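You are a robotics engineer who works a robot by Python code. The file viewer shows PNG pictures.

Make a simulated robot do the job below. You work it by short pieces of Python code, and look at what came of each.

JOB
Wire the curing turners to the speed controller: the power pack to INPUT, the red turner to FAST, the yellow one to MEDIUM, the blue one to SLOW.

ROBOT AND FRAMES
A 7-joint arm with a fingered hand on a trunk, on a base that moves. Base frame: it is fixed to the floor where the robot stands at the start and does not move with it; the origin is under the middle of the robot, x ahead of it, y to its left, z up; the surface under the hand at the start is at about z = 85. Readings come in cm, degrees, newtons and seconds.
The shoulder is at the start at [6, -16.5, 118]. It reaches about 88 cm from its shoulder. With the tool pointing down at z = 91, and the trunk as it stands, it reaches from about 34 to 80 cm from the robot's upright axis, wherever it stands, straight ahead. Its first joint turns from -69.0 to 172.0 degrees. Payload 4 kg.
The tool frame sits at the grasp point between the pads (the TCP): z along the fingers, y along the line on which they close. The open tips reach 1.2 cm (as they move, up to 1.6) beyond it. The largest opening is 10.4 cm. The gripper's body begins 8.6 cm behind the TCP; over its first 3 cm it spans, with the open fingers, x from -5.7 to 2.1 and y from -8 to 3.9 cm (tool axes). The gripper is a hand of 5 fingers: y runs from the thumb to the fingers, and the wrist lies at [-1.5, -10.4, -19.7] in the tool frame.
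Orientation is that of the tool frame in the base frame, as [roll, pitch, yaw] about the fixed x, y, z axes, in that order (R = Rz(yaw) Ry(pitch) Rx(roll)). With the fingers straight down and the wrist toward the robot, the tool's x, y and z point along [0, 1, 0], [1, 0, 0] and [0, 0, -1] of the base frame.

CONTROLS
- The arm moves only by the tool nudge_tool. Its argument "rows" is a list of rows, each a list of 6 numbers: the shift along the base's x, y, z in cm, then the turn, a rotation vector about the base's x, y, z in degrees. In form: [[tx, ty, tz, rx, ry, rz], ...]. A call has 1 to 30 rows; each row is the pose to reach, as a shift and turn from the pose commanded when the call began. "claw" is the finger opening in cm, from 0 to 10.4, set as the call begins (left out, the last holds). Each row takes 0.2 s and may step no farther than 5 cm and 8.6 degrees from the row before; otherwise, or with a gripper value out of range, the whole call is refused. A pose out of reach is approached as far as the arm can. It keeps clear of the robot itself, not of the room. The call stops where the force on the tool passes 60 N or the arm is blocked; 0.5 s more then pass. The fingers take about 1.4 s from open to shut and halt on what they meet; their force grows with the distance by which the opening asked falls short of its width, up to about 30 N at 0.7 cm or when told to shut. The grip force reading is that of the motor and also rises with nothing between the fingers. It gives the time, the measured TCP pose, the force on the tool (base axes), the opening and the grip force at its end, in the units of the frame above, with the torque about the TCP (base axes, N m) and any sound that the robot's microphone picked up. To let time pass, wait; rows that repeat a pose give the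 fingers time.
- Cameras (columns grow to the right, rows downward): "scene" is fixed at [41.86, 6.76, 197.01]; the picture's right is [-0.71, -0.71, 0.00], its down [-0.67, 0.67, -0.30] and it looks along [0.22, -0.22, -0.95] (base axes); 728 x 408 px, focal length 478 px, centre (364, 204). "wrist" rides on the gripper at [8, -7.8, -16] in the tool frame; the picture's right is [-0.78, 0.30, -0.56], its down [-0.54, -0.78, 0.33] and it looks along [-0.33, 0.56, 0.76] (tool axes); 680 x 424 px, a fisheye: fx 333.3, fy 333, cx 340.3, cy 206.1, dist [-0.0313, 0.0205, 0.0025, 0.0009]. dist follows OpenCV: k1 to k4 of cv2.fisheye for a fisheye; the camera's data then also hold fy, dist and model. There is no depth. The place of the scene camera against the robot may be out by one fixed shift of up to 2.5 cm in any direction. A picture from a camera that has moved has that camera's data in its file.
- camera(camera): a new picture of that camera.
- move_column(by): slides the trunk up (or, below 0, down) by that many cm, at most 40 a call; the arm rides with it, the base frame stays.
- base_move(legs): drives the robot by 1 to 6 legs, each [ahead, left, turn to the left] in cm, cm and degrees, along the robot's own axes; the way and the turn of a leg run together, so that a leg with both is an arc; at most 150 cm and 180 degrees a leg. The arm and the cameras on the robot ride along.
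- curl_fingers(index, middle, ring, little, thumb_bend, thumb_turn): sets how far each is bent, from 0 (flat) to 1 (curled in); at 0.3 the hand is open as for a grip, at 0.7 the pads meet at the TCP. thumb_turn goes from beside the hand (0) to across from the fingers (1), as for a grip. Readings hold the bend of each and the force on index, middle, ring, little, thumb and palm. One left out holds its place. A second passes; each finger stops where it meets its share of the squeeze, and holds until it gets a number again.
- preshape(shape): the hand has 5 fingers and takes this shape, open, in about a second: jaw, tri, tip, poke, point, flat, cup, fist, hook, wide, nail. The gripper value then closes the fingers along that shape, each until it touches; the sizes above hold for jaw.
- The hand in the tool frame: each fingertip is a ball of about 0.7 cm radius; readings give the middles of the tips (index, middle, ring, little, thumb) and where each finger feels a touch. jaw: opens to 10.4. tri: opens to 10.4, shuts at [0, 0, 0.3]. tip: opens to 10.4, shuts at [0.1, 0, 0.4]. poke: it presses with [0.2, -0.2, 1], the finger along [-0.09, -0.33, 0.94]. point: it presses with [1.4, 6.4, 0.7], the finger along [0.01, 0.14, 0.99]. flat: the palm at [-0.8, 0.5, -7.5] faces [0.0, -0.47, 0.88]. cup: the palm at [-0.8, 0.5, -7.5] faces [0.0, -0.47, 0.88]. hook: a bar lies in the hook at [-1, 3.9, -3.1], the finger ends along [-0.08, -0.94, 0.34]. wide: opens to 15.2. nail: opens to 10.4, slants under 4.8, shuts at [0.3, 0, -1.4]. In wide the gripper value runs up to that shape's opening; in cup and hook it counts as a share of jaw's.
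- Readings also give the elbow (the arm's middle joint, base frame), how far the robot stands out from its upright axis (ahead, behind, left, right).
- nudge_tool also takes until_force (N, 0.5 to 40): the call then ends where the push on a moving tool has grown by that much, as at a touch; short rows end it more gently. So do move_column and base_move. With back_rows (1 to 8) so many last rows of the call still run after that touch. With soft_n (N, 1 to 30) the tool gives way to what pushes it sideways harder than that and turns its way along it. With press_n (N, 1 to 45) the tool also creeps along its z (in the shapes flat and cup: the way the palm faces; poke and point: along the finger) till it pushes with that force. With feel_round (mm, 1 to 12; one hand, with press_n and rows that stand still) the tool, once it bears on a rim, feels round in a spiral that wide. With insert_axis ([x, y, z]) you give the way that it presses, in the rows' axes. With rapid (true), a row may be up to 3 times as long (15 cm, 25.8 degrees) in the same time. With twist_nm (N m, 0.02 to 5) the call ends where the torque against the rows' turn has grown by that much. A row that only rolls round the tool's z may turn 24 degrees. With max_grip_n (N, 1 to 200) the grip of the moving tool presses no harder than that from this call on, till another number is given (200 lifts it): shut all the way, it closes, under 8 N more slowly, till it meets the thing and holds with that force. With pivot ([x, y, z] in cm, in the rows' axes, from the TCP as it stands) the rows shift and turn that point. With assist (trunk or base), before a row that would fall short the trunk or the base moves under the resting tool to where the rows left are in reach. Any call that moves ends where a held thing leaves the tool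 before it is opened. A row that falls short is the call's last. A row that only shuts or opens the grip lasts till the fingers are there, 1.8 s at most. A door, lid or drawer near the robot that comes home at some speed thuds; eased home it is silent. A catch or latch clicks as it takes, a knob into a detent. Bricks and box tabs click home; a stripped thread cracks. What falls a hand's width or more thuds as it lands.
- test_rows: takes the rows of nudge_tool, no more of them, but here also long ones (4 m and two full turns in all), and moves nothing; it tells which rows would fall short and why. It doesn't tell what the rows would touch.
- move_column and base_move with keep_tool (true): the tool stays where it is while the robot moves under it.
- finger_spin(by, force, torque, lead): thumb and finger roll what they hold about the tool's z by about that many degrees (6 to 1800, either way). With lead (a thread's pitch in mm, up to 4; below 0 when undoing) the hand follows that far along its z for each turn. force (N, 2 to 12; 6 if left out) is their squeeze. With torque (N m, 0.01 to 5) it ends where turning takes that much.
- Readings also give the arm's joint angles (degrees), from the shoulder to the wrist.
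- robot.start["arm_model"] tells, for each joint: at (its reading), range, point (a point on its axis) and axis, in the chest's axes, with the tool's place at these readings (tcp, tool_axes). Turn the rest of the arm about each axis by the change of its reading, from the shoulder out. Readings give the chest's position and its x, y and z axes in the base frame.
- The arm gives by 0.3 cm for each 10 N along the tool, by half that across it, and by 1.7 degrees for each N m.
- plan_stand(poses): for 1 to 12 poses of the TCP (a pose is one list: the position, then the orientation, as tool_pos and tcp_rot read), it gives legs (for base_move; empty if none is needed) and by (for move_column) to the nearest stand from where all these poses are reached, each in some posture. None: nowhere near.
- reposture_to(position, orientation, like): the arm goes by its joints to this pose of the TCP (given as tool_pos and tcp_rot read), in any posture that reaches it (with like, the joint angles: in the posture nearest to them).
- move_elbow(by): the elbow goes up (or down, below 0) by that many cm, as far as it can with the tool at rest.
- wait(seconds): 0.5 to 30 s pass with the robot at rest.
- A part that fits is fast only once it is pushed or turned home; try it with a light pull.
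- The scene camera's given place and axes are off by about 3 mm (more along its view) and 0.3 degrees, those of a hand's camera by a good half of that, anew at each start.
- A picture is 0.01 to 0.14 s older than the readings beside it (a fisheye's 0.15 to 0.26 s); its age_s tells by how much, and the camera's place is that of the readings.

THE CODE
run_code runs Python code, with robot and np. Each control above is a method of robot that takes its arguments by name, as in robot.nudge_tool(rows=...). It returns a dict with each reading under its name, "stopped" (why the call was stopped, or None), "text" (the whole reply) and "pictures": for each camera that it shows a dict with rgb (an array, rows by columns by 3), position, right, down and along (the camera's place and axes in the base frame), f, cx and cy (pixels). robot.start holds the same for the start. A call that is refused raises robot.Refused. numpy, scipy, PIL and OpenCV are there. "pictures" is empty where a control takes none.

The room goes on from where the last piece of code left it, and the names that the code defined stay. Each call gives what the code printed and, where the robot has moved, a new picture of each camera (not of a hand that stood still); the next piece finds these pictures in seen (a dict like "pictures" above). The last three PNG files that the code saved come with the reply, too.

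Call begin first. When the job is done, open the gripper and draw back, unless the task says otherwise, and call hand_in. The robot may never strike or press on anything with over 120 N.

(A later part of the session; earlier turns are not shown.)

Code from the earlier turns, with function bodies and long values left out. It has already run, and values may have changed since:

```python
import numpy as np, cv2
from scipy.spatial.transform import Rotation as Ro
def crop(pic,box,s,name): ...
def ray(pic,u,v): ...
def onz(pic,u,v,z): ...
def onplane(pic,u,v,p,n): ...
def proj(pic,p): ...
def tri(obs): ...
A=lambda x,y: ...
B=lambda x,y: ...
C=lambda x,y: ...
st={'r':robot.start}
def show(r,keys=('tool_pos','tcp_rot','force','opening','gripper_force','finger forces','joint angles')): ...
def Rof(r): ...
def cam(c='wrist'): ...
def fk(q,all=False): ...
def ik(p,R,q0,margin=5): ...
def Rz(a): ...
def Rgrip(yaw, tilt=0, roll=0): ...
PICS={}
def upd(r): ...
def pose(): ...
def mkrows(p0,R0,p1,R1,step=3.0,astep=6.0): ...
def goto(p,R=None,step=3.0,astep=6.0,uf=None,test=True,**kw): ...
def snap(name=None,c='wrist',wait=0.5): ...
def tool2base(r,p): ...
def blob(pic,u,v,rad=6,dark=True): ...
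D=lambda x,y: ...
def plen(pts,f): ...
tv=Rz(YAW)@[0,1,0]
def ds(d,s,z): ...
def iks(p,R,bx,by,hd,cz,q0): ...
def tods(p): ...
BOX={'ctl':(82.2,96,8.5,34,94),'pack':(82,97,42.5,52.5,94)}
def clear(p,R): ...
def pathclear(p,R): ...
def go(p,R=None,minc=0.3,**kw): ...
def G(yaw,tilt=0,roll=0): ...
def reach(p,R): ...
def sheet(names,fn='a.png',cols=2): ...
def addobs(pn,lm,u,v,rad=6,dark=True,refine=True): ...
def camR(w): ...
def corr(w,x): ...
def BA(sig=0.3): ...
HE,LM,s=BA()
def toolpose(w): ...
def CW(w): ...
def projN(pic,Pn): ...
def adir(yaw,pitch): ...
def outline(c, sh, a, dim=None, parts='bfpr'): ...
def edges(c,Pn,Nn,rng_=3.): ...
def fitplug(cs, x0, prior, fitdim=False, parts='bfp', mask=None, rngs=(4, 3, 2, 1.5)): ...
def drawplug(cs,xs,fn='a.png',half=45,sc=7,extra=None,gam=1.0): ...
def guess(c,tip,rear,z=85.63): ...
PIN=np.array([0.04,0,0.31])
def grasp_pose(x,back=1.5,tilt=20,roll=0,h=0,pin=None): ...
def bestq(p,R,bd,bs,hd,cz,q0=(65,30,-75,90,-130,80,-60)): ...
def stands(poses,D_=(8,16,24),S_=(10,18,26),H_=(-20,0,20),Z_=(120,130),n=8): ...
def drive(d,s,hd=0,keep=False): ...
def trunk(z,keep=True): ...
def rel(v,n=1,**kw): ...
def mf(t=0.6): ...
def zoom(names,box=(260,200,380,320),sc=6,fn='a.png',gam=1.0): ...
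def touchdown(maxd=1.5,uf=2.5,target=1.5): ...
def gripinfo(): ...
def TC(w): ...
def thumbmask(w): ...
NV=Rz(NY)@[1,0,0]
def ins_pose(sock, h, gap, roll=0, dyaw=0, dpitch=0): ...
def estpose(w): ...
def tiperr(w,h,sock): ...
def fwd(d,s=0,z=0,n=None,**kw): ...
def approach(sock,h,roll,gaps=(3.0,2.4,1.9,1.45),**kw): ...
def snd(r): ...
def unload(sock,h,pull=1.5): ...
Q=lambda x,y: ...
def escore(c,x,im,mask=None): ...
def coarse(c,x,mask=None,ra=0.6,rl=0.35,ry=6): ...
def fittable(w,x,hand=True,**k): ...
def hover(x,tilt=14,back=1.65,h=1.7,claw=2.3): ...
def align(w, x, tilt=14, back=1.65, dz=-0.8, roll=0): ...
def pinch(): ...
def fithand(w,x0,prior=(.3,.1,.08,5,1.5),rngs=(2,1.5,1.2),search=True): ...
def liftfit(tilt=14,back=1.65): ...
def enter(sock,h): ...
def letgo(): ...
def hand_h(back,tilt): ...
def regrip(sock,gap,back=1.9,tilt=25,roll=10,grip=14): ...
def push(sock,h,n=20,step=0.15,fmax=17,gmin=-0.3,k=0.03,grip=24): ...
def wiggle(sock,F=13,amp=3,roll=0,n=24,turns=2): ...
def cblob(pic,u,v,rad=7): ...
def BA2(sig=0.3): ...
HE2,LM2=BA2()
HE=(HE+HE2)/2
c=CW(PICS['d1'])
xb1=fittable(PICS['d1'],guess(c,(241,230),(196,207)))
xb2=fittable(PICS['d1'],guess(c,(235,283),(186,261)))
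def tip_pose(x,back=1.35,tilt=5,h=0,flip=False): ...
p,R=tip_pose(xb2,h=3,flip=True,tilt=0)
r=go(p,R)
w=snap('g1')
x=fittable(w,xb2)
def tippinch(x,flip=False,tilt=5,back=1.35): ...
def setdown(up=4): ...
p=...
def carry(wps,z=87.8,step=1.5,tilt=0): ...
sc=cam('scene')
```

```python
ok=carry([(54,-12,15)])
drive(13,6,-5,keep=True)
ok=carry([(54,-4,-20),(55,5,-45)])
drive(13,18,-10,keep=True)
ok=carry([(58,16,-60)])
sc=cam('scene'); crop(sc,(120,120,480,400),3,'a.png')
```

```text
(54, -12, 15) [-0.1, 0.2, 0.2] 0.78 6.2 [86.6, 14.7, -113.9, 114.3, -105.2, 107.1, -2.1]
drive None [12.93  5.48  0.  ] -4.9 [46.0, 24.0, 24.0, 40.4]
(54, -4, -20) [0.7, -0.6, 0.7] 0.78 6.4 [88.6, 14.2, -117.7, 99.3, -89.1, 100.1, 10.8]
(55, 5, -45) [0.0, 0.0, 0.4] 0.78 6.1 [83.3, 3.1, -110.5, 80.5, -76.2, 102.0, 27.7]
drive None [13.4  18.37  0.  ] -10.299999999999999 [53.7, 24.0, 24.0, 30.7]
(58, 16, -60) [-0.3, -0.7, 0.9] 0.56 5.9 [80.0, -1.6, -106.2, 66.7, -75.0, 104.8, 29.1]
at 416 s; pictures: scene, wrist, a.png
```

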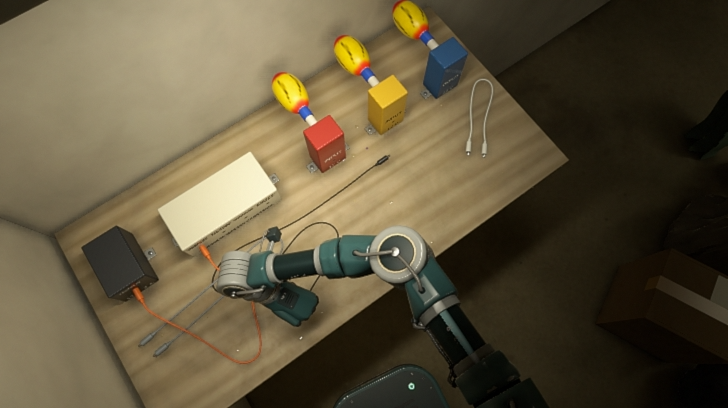

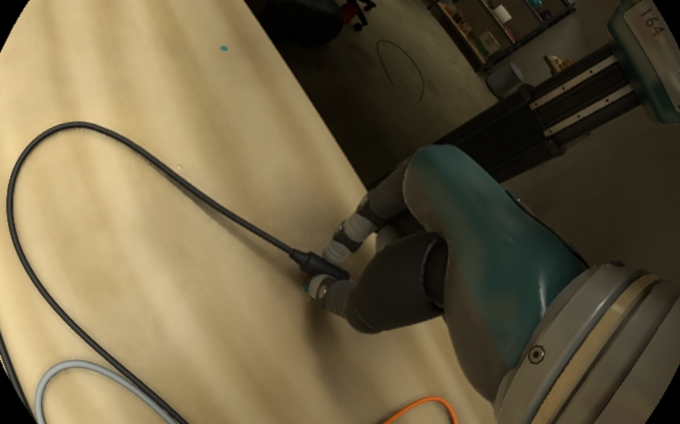

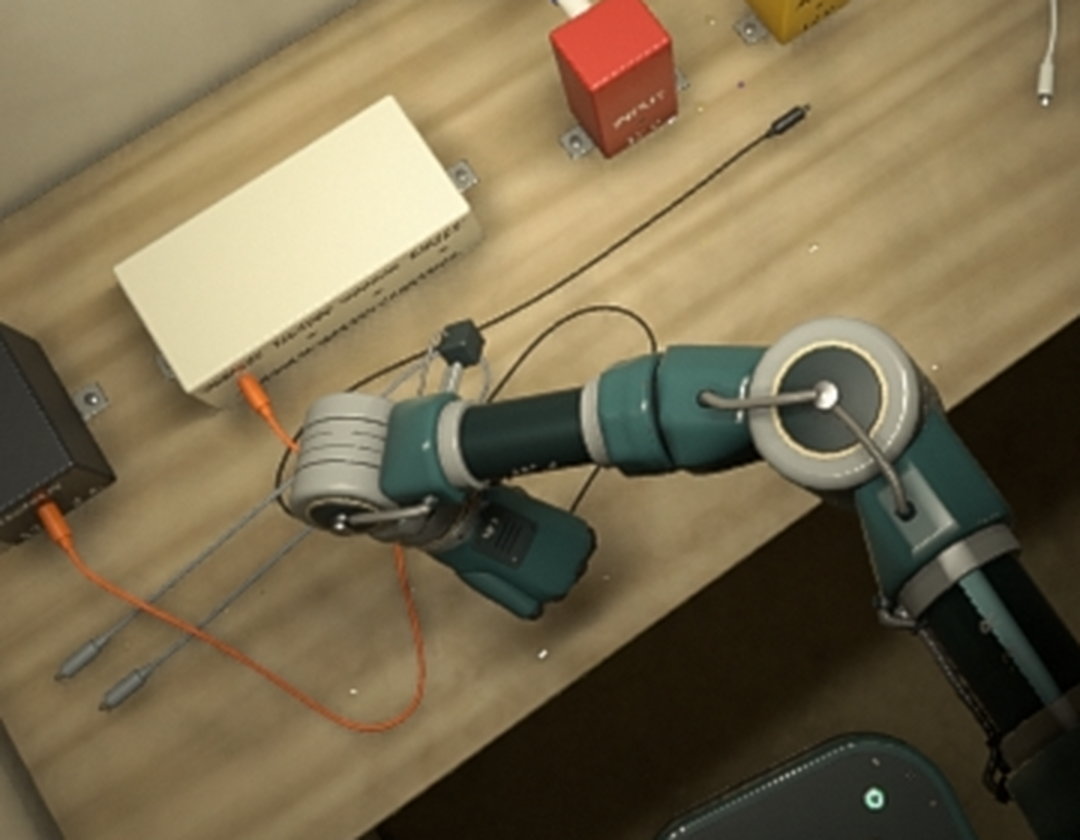

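```python
ok=carry([(58,19,-62)])
w=setdown(up=7)
go(ds(62,14,98),G(20,0,0)); r=go(ds(68,6,96),G(85,0,0)); show(r)
w=snap('v9'); crop(w,(40,20,440,400),3,'a.png')
```

```text
(58, 19, -62) [1.0, 0.0, 0.0] 0.55 6.1 [74.7, -4.3, -98.5, 63.1, -80.9, 109.3, 32.4]
open 0.59 gf 5.9 ff [6.3, 0.0, 0.0, 0.0, 6.2, 0.0] tips [0.12, 0.97, 0.45] [0.02, -1.3, 0.33] touch [[0.07, 0.48, 0.58], None, None, None, [0.01, -0.74, 0.47]] stopped stopped in row 13: the force on the tool changed by as much as was asked; the commanded pose now lies on the row's line, as far along as the tool got
stopped: None | tool_pos=[68.07, -5.0, 96.08] tcp_rot=[-179.7, 0.0, 75.8] force=[0.9, -0.6, -0.1] opening=2.21 gripper_force=0.1 finger forces=[0.0, 0.0, 0.1, 0.1, 0.1, 0.0] joint angles=[105.6, 27.2, -124.8, 107.5, -127.6, 54.1, -86.5]
at 431 s; pictures: scene, wrist, a.png
```

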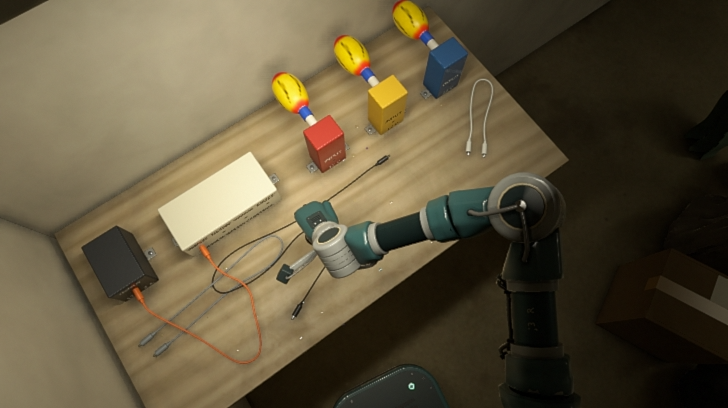

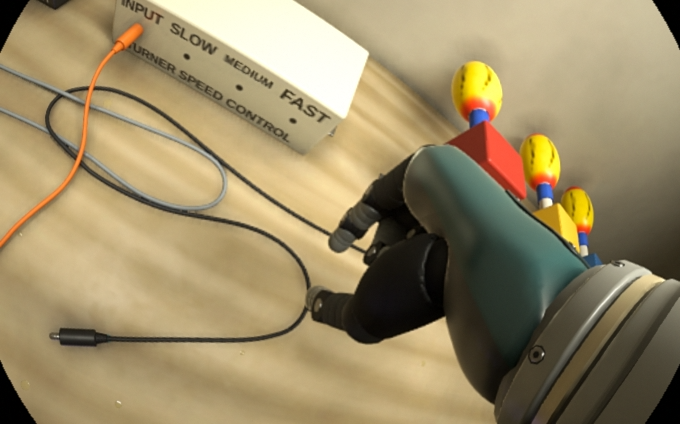

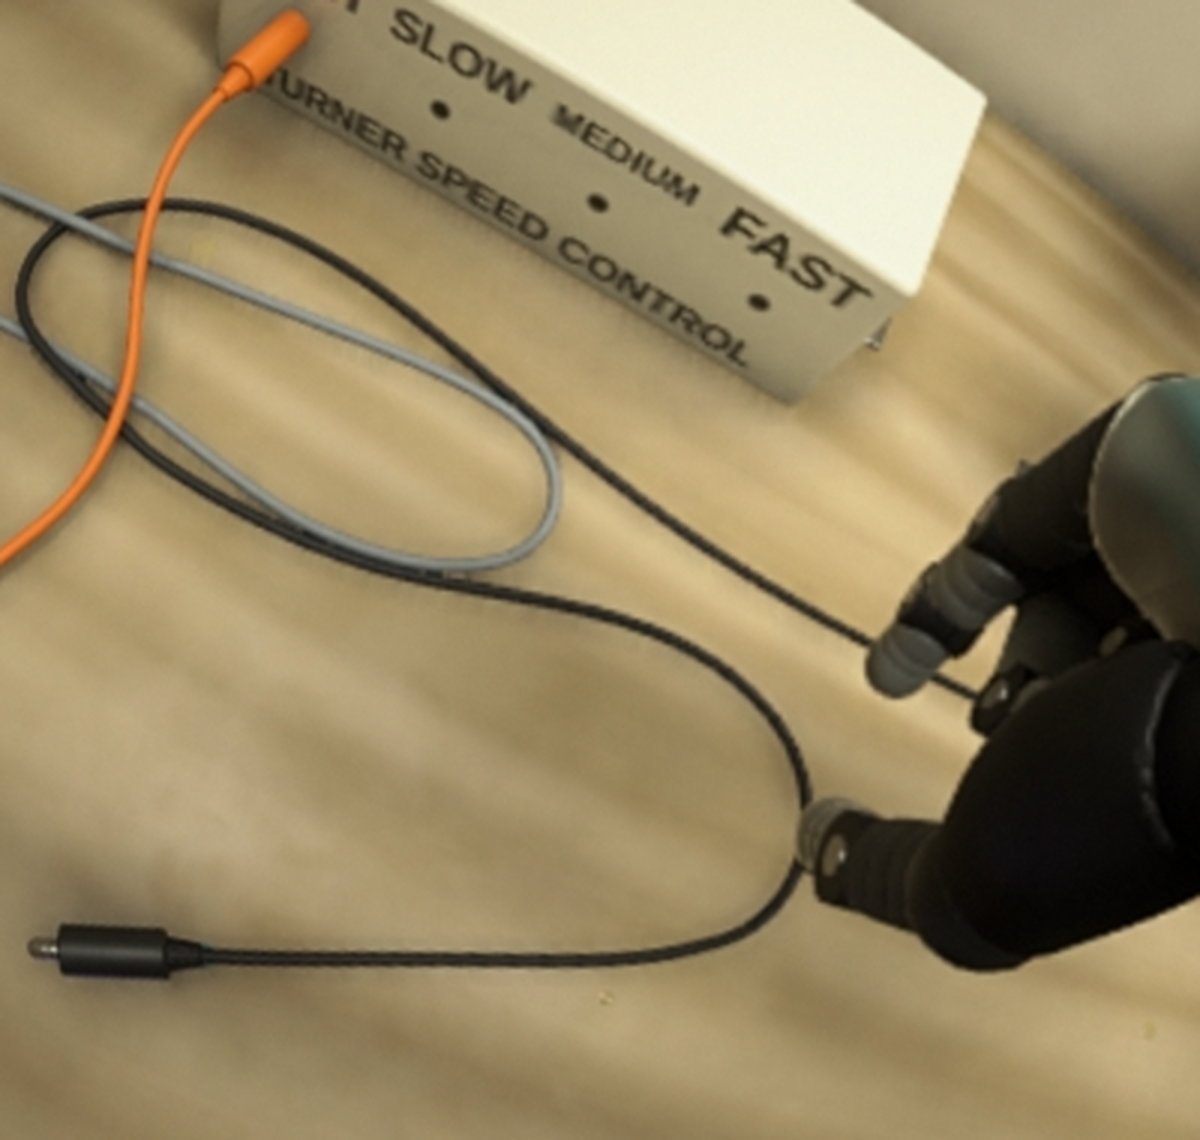

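```python
c=CW(PICS['v9']); Q=lambda x,y:(40+x/3-.5,20+y/3-.5)
for nm,q in [('greyU',(556,490)),('g far',(470,385)),('g near',(430,568)),('b near',(640,627)),('b near',(760,710)),('b U2',(805,800)),('b far',(700,550)),('b far',(860,642)),('bk2',(110,950))]: print(nm,tods(onz(c,*Q(*q),85.2)))
rel([0,0,0],3,claw=0.2)
drive(18,8,0,keep=True)
r=go(ds(73.7,15.5,92),G(15,5,0)); r=go(ds(73.7,15.5,87.0),step=1.5); touchdown(target=0.8); rel([0,0,0.08])
def drag(pts,uf=6):
    for d,s_ in pts:
        p0,R0=pose(); v=ds(d,s_,0)-p0; v[2]=0
        r=rel(v,max(1,int(np.linalg.norm(v)/0.6)),until_force=uf); print((d,s_),r['force'],r['finger forces'],r['tool_pos'][2],r['stopped'])
        if r['stopped']: return False
    return True
drag([(73.5,8),(73,2)])
sc=cam('scene'); crop(sc,(120,120,480,400),3,'a.png')
```

```text
greyU [75.04 13.2  85.2 ]
g far [76.71 17.12 85.2 ]
g near [70.95 15.47 85.2 ]
b near [72.4   9.18 85.2 ]
b near [71.75  4.77 85.2 ]
b U2 [69.7   2.48 85.2 ]
b far [75.64  8.34 85.2 ]
b far [75.47  2.19 85.2 ]
bk2 [57.73 19.12 85.2 ]
drive None [17.96  7.91  0.  ] 0.0 [54.4, 24.0, 24.0, 37.7]
touchdown [-0.14 -0.07  0.96] [75.32, 3.52, 86.21] [0.0, 0.1, 0.1, 0.0, 0.1, 0.0] None
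(73.5, 8) [0.3, 2.0, 1.0] [0.0, 0.1, 0.0, 0.0, 0.1, 0.0] 86.33 None
(73, 2) [0.0, 0.4, 2.1] [0.0, 0.0, 0.0, 0.0, 0.0, 0.0] 86.31 None
at 455 s; pictures: scene, wrist, a.png
```

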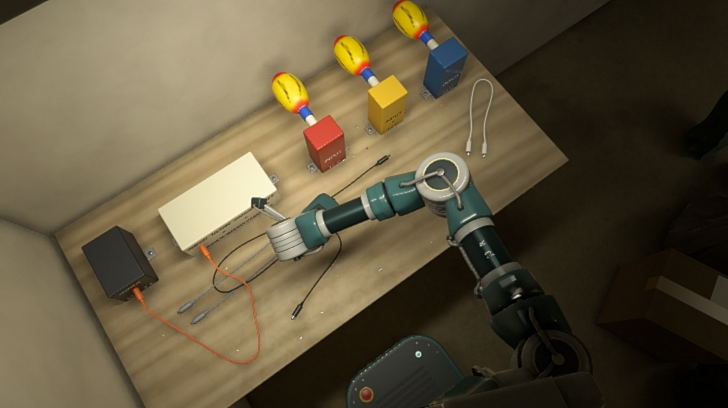

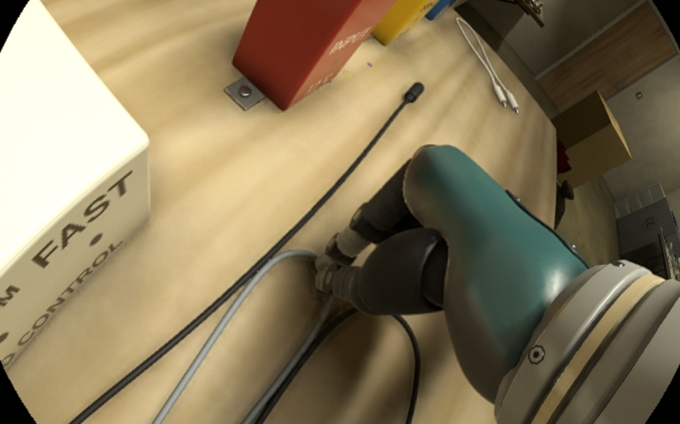

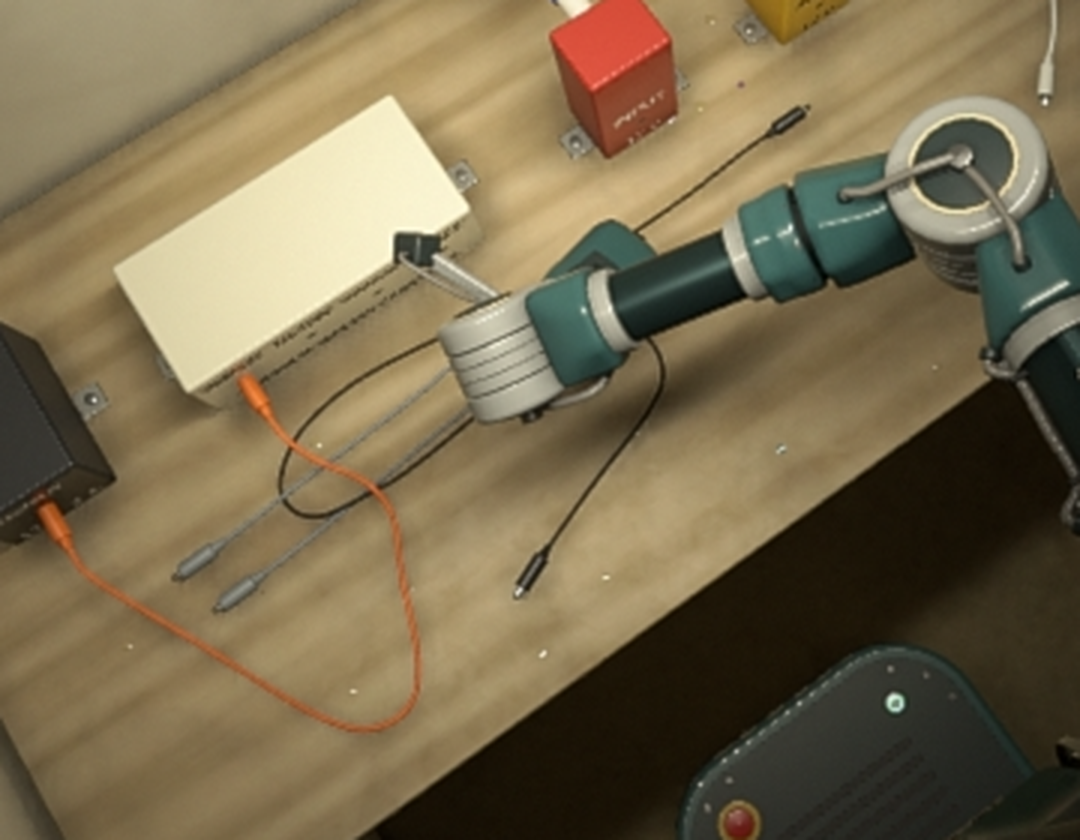

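```python
drag([(71.5,-4),(69.5,-10)])
sc=cam('scene'); crop(sc,(120,120,480,400),3,'a.png')
drag([(67,-16),(65,-20)])
sc=cam('scene'); crop(sc,(120,120,480,400),3,'b.png')
```

```text
(71.5, -4) [0.4, 1.0, 1.1] [0.1, 0.0, 0.0, 0.0, 0.0, 0.1] 86.43 None
(69.5, -10) [1.0, 0.6, 1.7] [0.0, 0.1, 0.1, 0.0, 0.1, 0.0] 86.27 None
(67, -16) [0.5, -0.1, 0.7] [0.0, 0.0, 0.0, 0.1, 0.0, 0.0] 86.33 None
(65, -20) [-0.4, 1.0, 1.5] [0.1, 0.1, 0.1, 0.1, 0.0, 0.0] 86.28 None
at 466 s; pictures: scene, wrist, a.png, b.png
```

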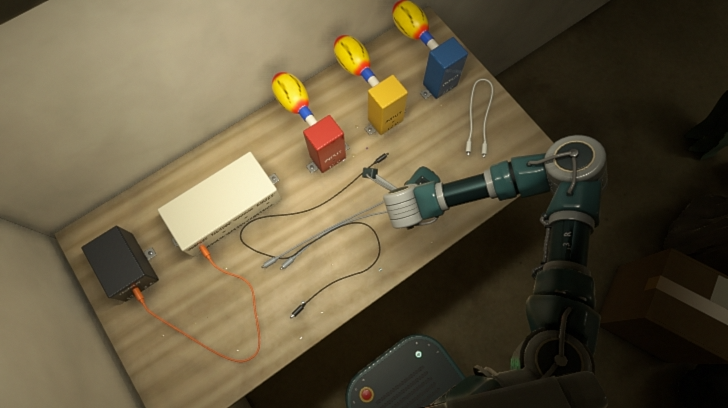

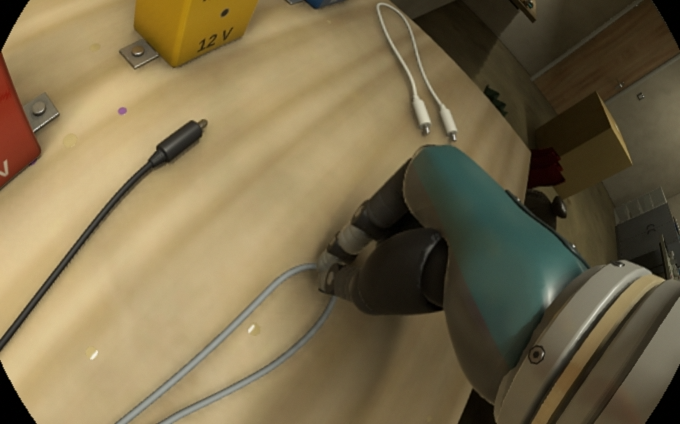

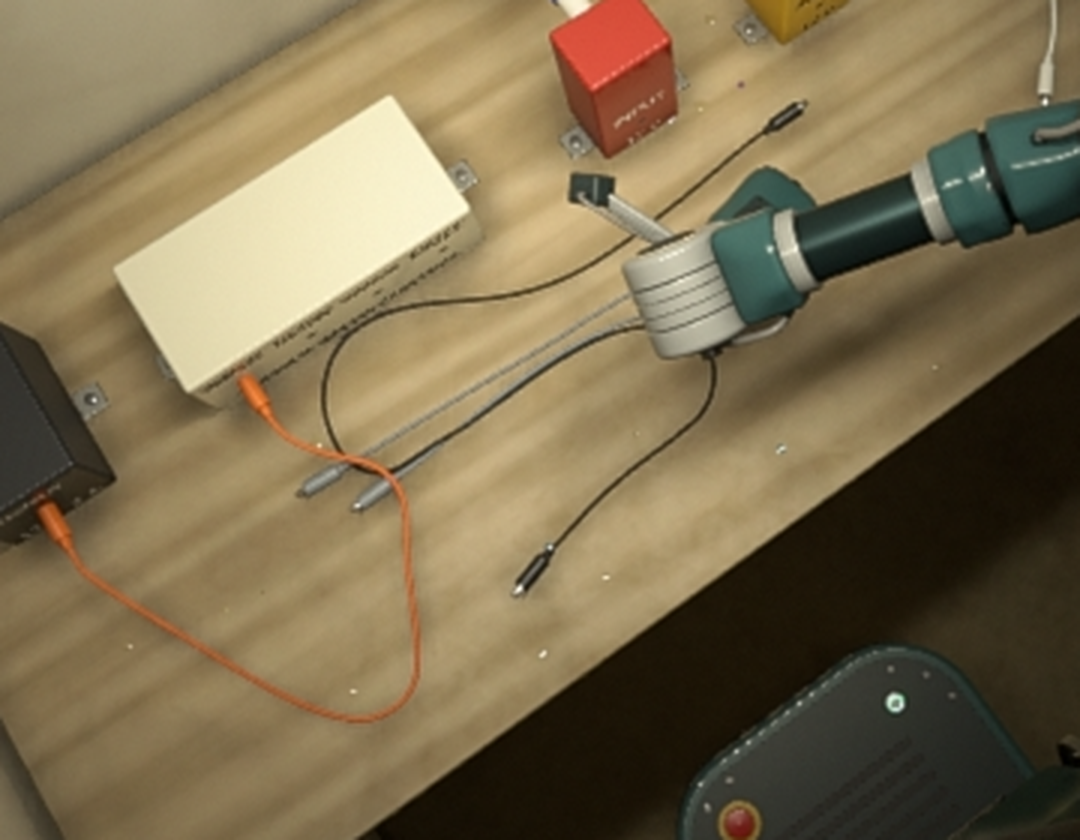

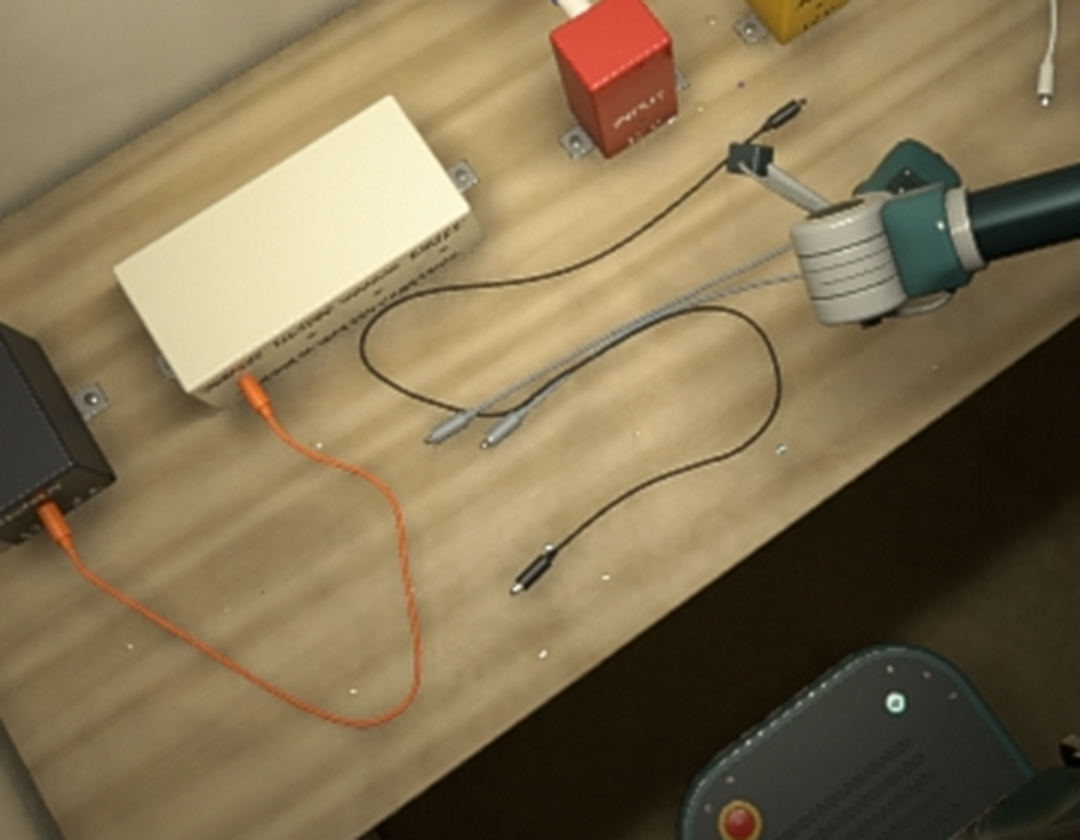

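```python
rel(tv*1.0); rel([0,0,6],3); rel([0,0,0],2,claw=2.4)
go(ds(66,-5,95),G(55,5,0)); r=go(ds(70,12,91.5),G(95,5,0)); show(r)
w=snap('v10'); crop(w,(140,120,440,360),4,'a.png')
```

```text
stopped: None | tool_pos=[71.09, 0.49, 91.36] tcp_rot=[180.0, -5.1, 85.8] force=[-0.6, -0.5, 0.0] opening=2.52 gripper_force=0.1 finger forces=[0.0, 0.0, 0.1, 0.0, 0.0, 0.0] joint angles=[87.3, 26.2, -109.3, 109.2, -139.4, 65.3, -83.3]
at 474 s; pictures: scene, wrist, a.png
```

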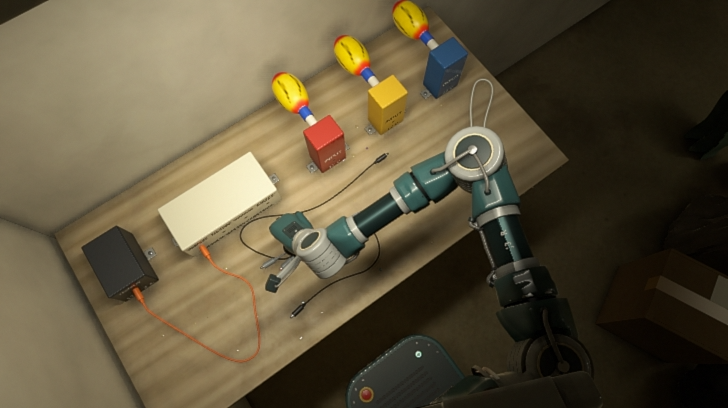

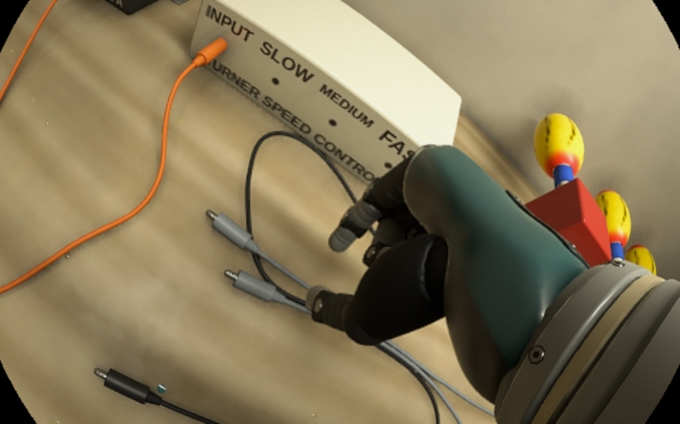

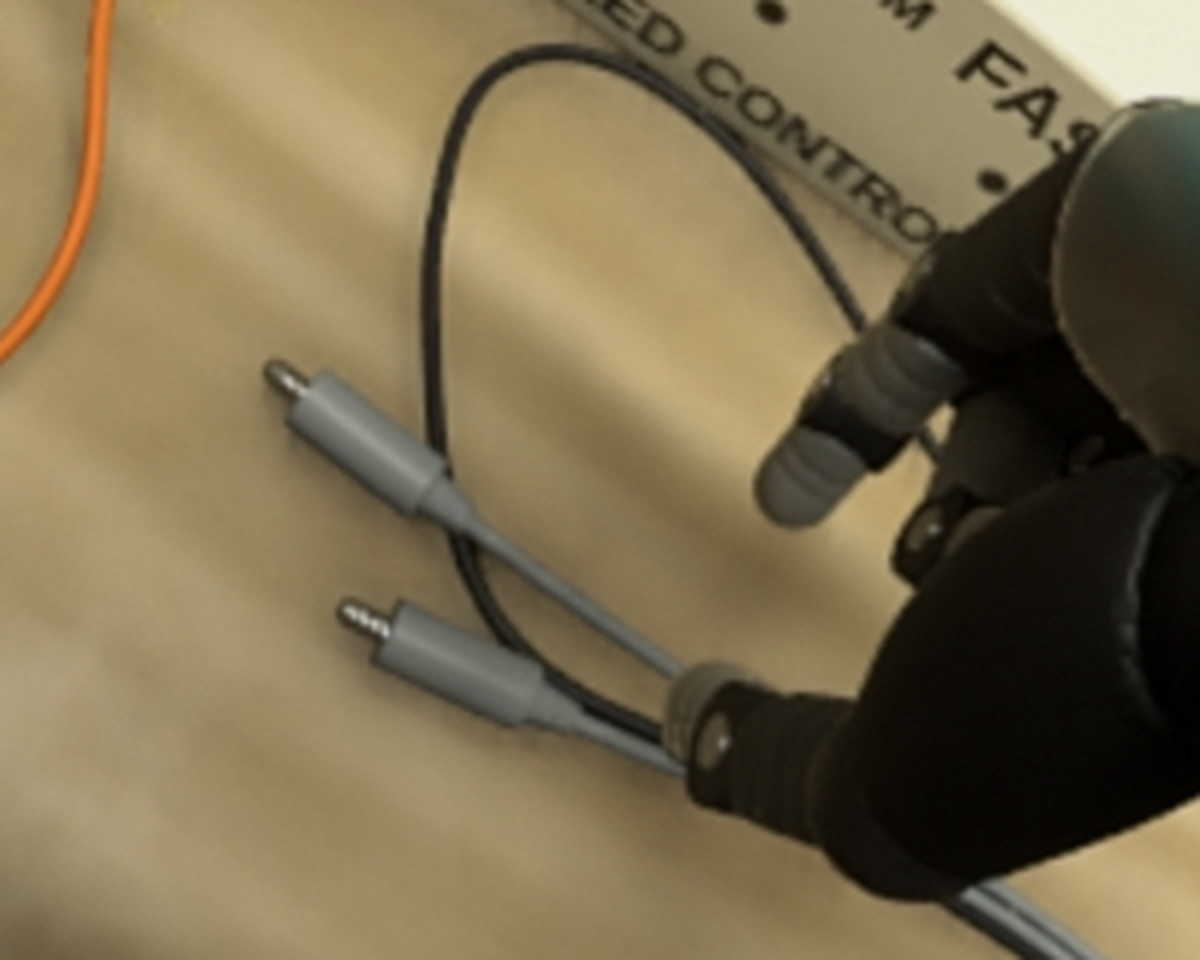

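```python
c=CW(PICS['v10']); Q=lambda x,y:(140+x/4-.5,120+y/4-.5)
xg1=fittable(PICS['v10'],guess(c,Q(267,365),Q(432,490))); xg2=fittable(PICS['v10'],guess(c,Q(338,607),Q(530,695)))
print(xg1,tods(xg1[:3]),xg2,tods(xg2[:3]))
p,R=tip_pose(xg1,h=2.5,back=1.1); r=go(p,R,claw=2.1); w=snap('g1'); x=fittable(w,xg1); print(x); drawplug([CW(w)],x,'b.png',half=55,sc=7,gam=0.7)
tippinch(x,back=1.1)
```

```text
[73.35  7.68 85.64 76.54 -0.09] [71.11 19.56 85.64] [70.05  4.78 85.64 87.37  0.08] [68.33 16.15 85.64]
[73.14  7.65 85.64 77.86 -0.04]
crop origin 249 224 scale 7
touchdown [ 0.63 -0.01  2.47] [72.88, 6.55, 86.18] [0.0, 0.1, 0.0, 0.0, 2.1, 0.1] [None, None, None, None, [-0.36, -1.93, 1.08]]
open 0.94 gf 6.0 ff [5.1, 0.0, 0.0, 0.0, 7.9, 0.1] tips [0.01, 0.95, 0.44] [-0.04, -1.4, 0.36] touch [[0.06, 0.44, 0.39], None, None, None, [-0.05, -1.15, 0.76]] stopped None
open 0.75 gf 6.3 ff [5.7, 0.0, 0.0, 0.0, 5.4, 0.1] tips [0.01, 0.95, 0.44] [0.04, -1.3, 0.3] touch [[0.08, 0.5, 0.47], None, None, None, [0.0, -0.8, 0.43]] stopped None
at 485 s; pictures: scene, wrist, b.png
```

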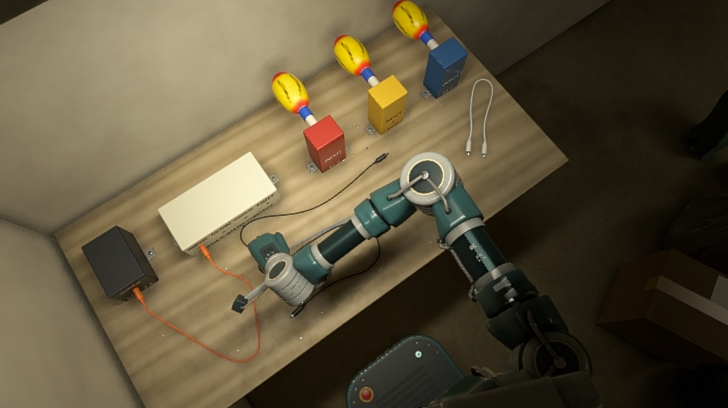

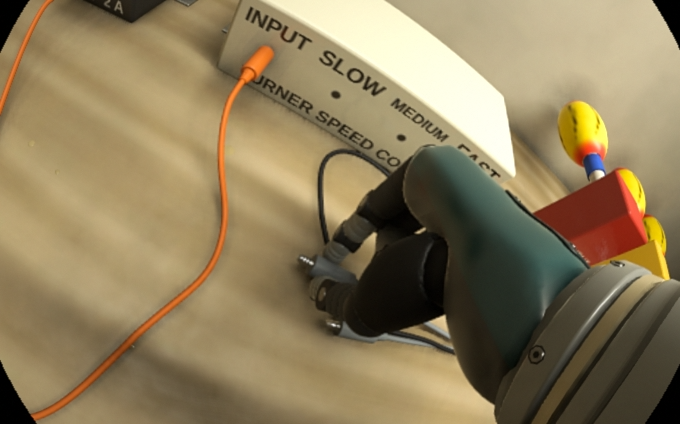

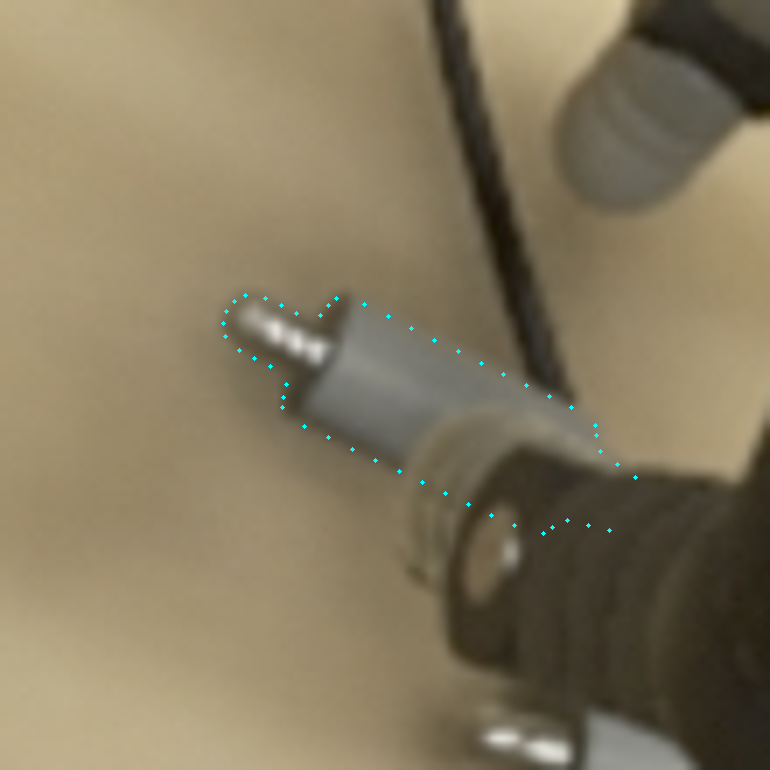

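```python
ok=carry([(73,12,80),(74,2,72)],z=89,tilt=5)
sc=cam('scene'); crop(sc,(160,80,520,360),3,'a.png')
drive(17,-6,0,keep=True)
ok=carry([(74,-8,65)],z=89,tilt=5)
sc=cam('scene'); crop(sc,(160,80,520,360),3,'b.png')
```

```text
(73, 12, 80) [-0.1, -0.1, -0.1] 0.75 6.1 [83.4, 20.7, -108.2, 101.2, -141.0, 73.3, -72.5]
(74, 2, 72) [-0.8, 0.8, 0.3] 0.76 5.9 [84.0, 33.5, -109.5, 105.5, -142.2, 71.9, -71.8]
drive None [16.9  -6.04  0.  ] -0.09999999999999964 [61.2, 24.0, 24.0, 28.1]
(74, -8, 65) [0.2, -0.8, -0.4] 0.62 6.2 [82.6, 25.3, -107.3, 99.9, -139.7, 78.7, -65.8]
at 494 s; pictures: scene, wrist, a.png, b.png
```

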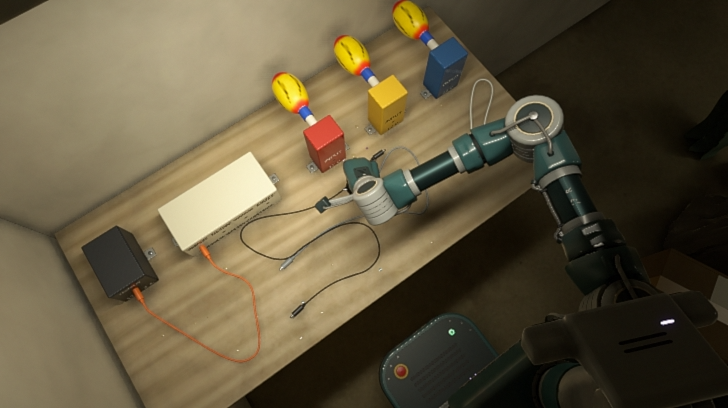

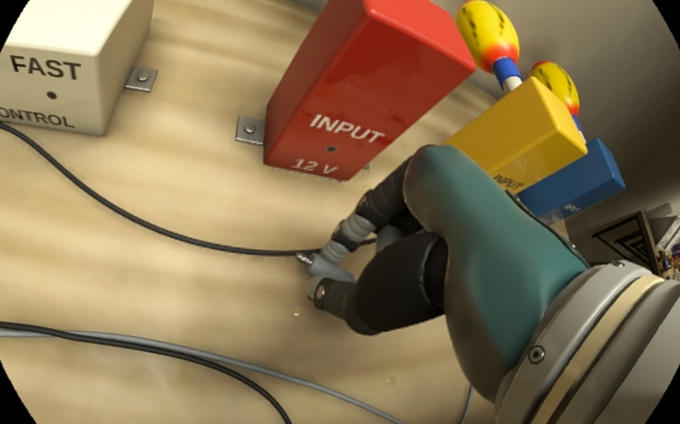

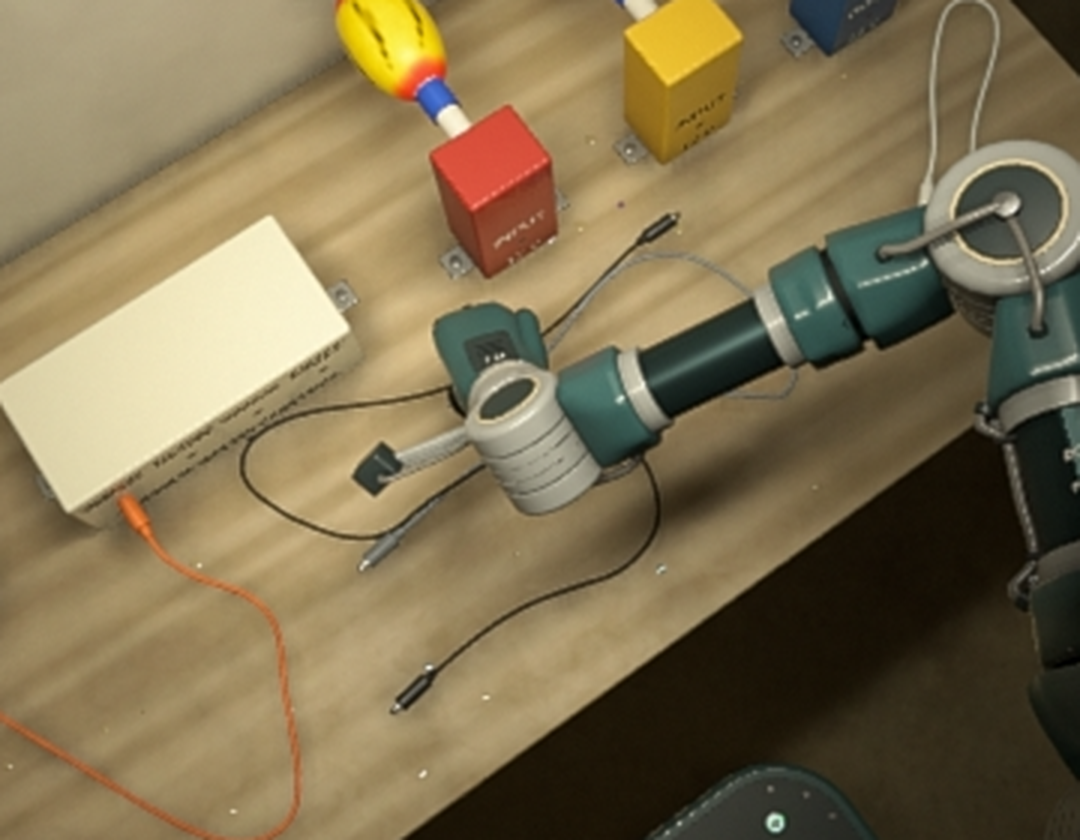

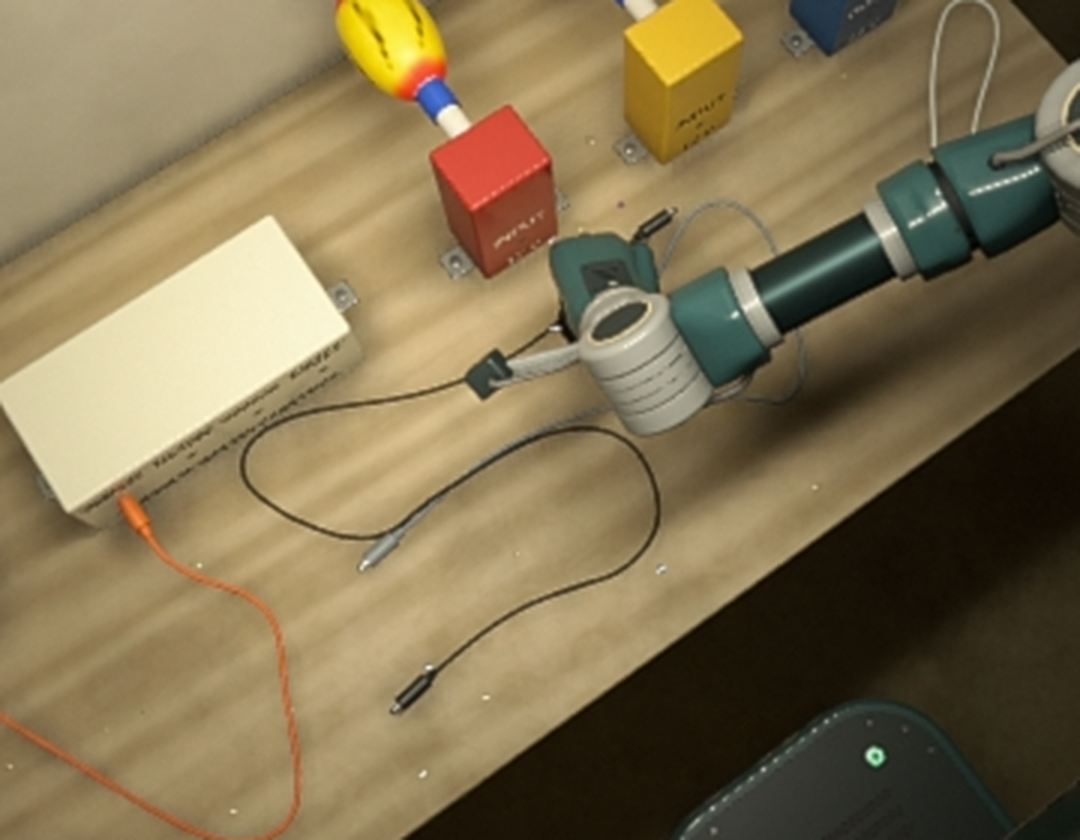

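```python
ok=carry([(73,-15,35),(73,-23,10)],z=92,tilt=5)
sc=cam('scene'); crop(sc,(160,80,520,360),3,'a.png')
drive(16,-16,0,keep=True)
ok=carry([(71,-30,0)],z=90,tilt=5)
sc=cam('scene'); crop(sc,(160,80,520,360),3,'b.png')
```

```text
(73, -15, 35) [0.3, -0.2, -0.4] 0.47 5.5 [83.1, 28.0, -102.5, 100.3, -130.9, 97.9, -47.6]
(73, -23, 10) [-0.4, 0.6, -0.5] 0.59 5.8 [81.6, 33.6, -99.2, 95.1, -124.7, 105.0, -35.8]
drive None [ 16.1  -15.78   0.  ] -0.1999999999999993 [59.5, 24.0, 24.0, 32.2]
(71, -30, 0) [-0.1, 0.2, 0.0] 0.59 5.8 [84.7, 25.7, -107.8, 89.7, -114.1, 103.0, -21.7]
at 502 s; pictures: scene, wrist, a.png, b.png
```

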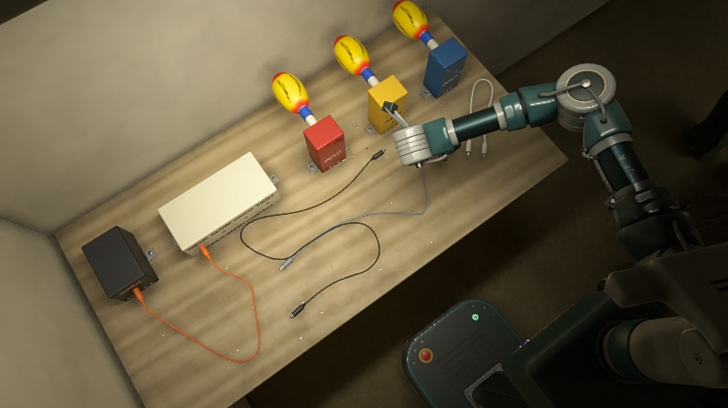

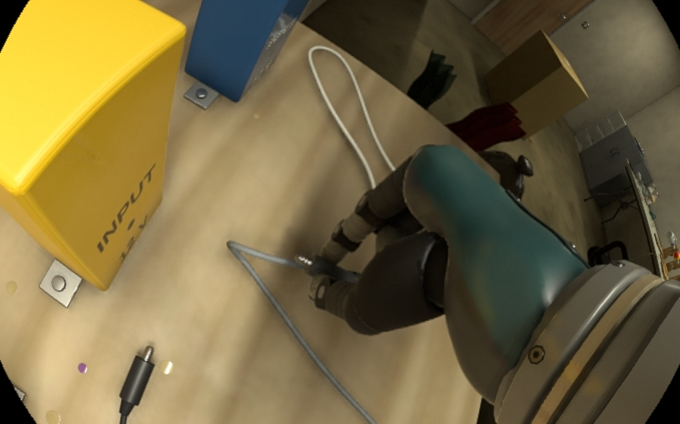

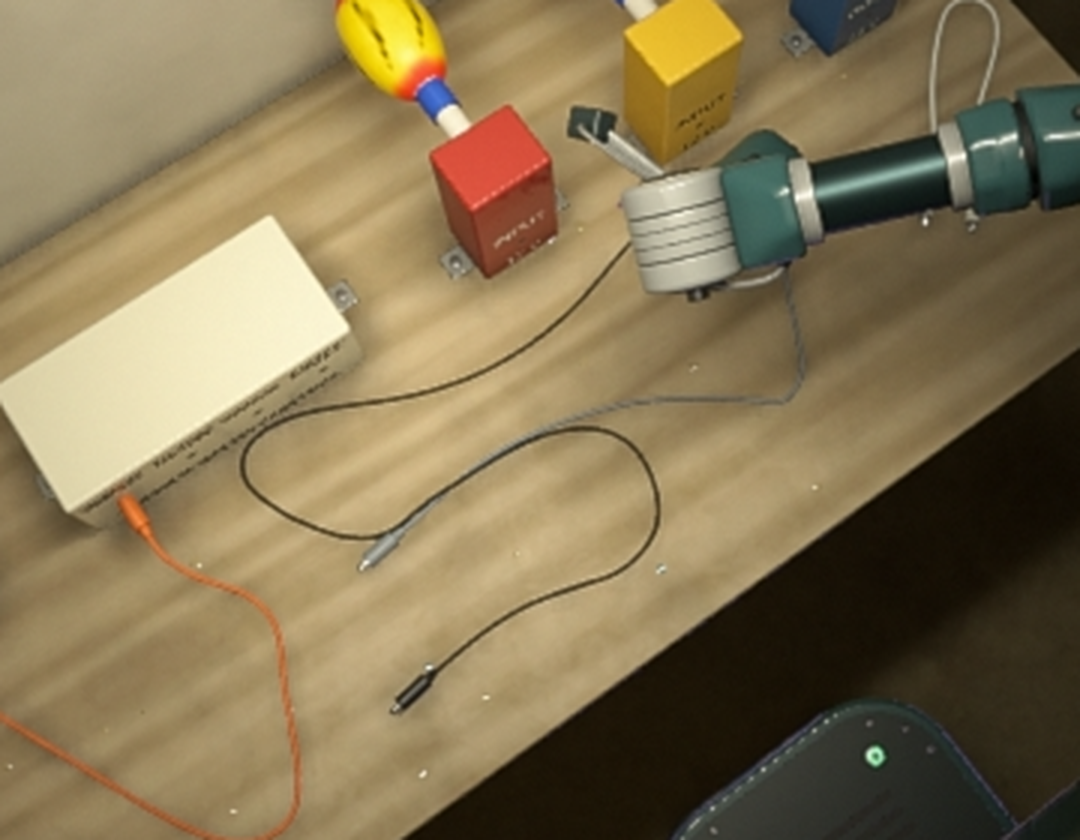

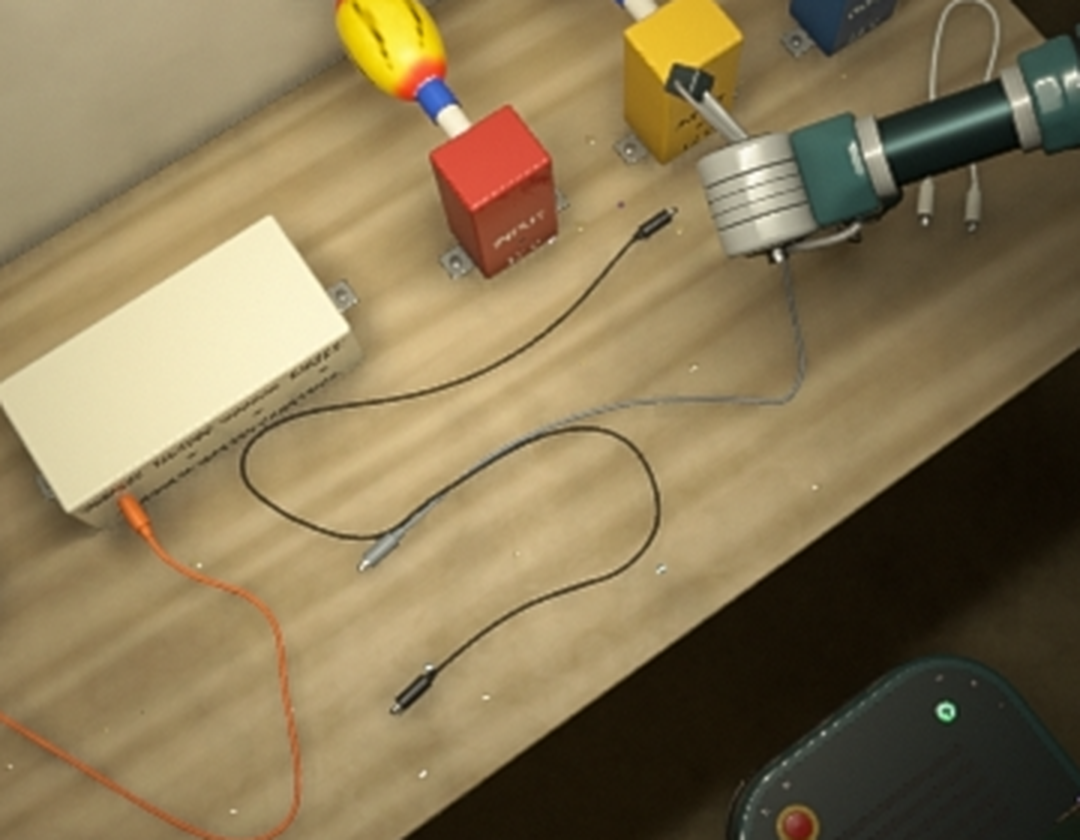

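```python
drive(13,-28,-5,keep=True)
print(reach(ds(57,-43,89),G(-40,5,-1)))
ok=carry([(64,-35,-15),(57,-44,-40)],z=90,tilt=5)
sc=cam('scene'); crop(sc,(240,60,600,340),3,'a.png')
```

```text
drive None [ 12.73 -28.26   0.  ] -5.1 [60.1, 24.0, 24.0, 24.0]
ok
(64, -35, -15) [-0.3, -1.1, 0.4] 0.59 6.3 [84.5, 8.0, -109.2, 81.0, -100.7, 107.0, -3.8]
(57, -44, -40) [-0.5, 1.4, 0.0] 0.59 6.4 [87.9, 23.0, -113.9, 93.9, -87.0, 103.2, 18.8]
at 510 s; pictures: scene, wrist, a.png
```

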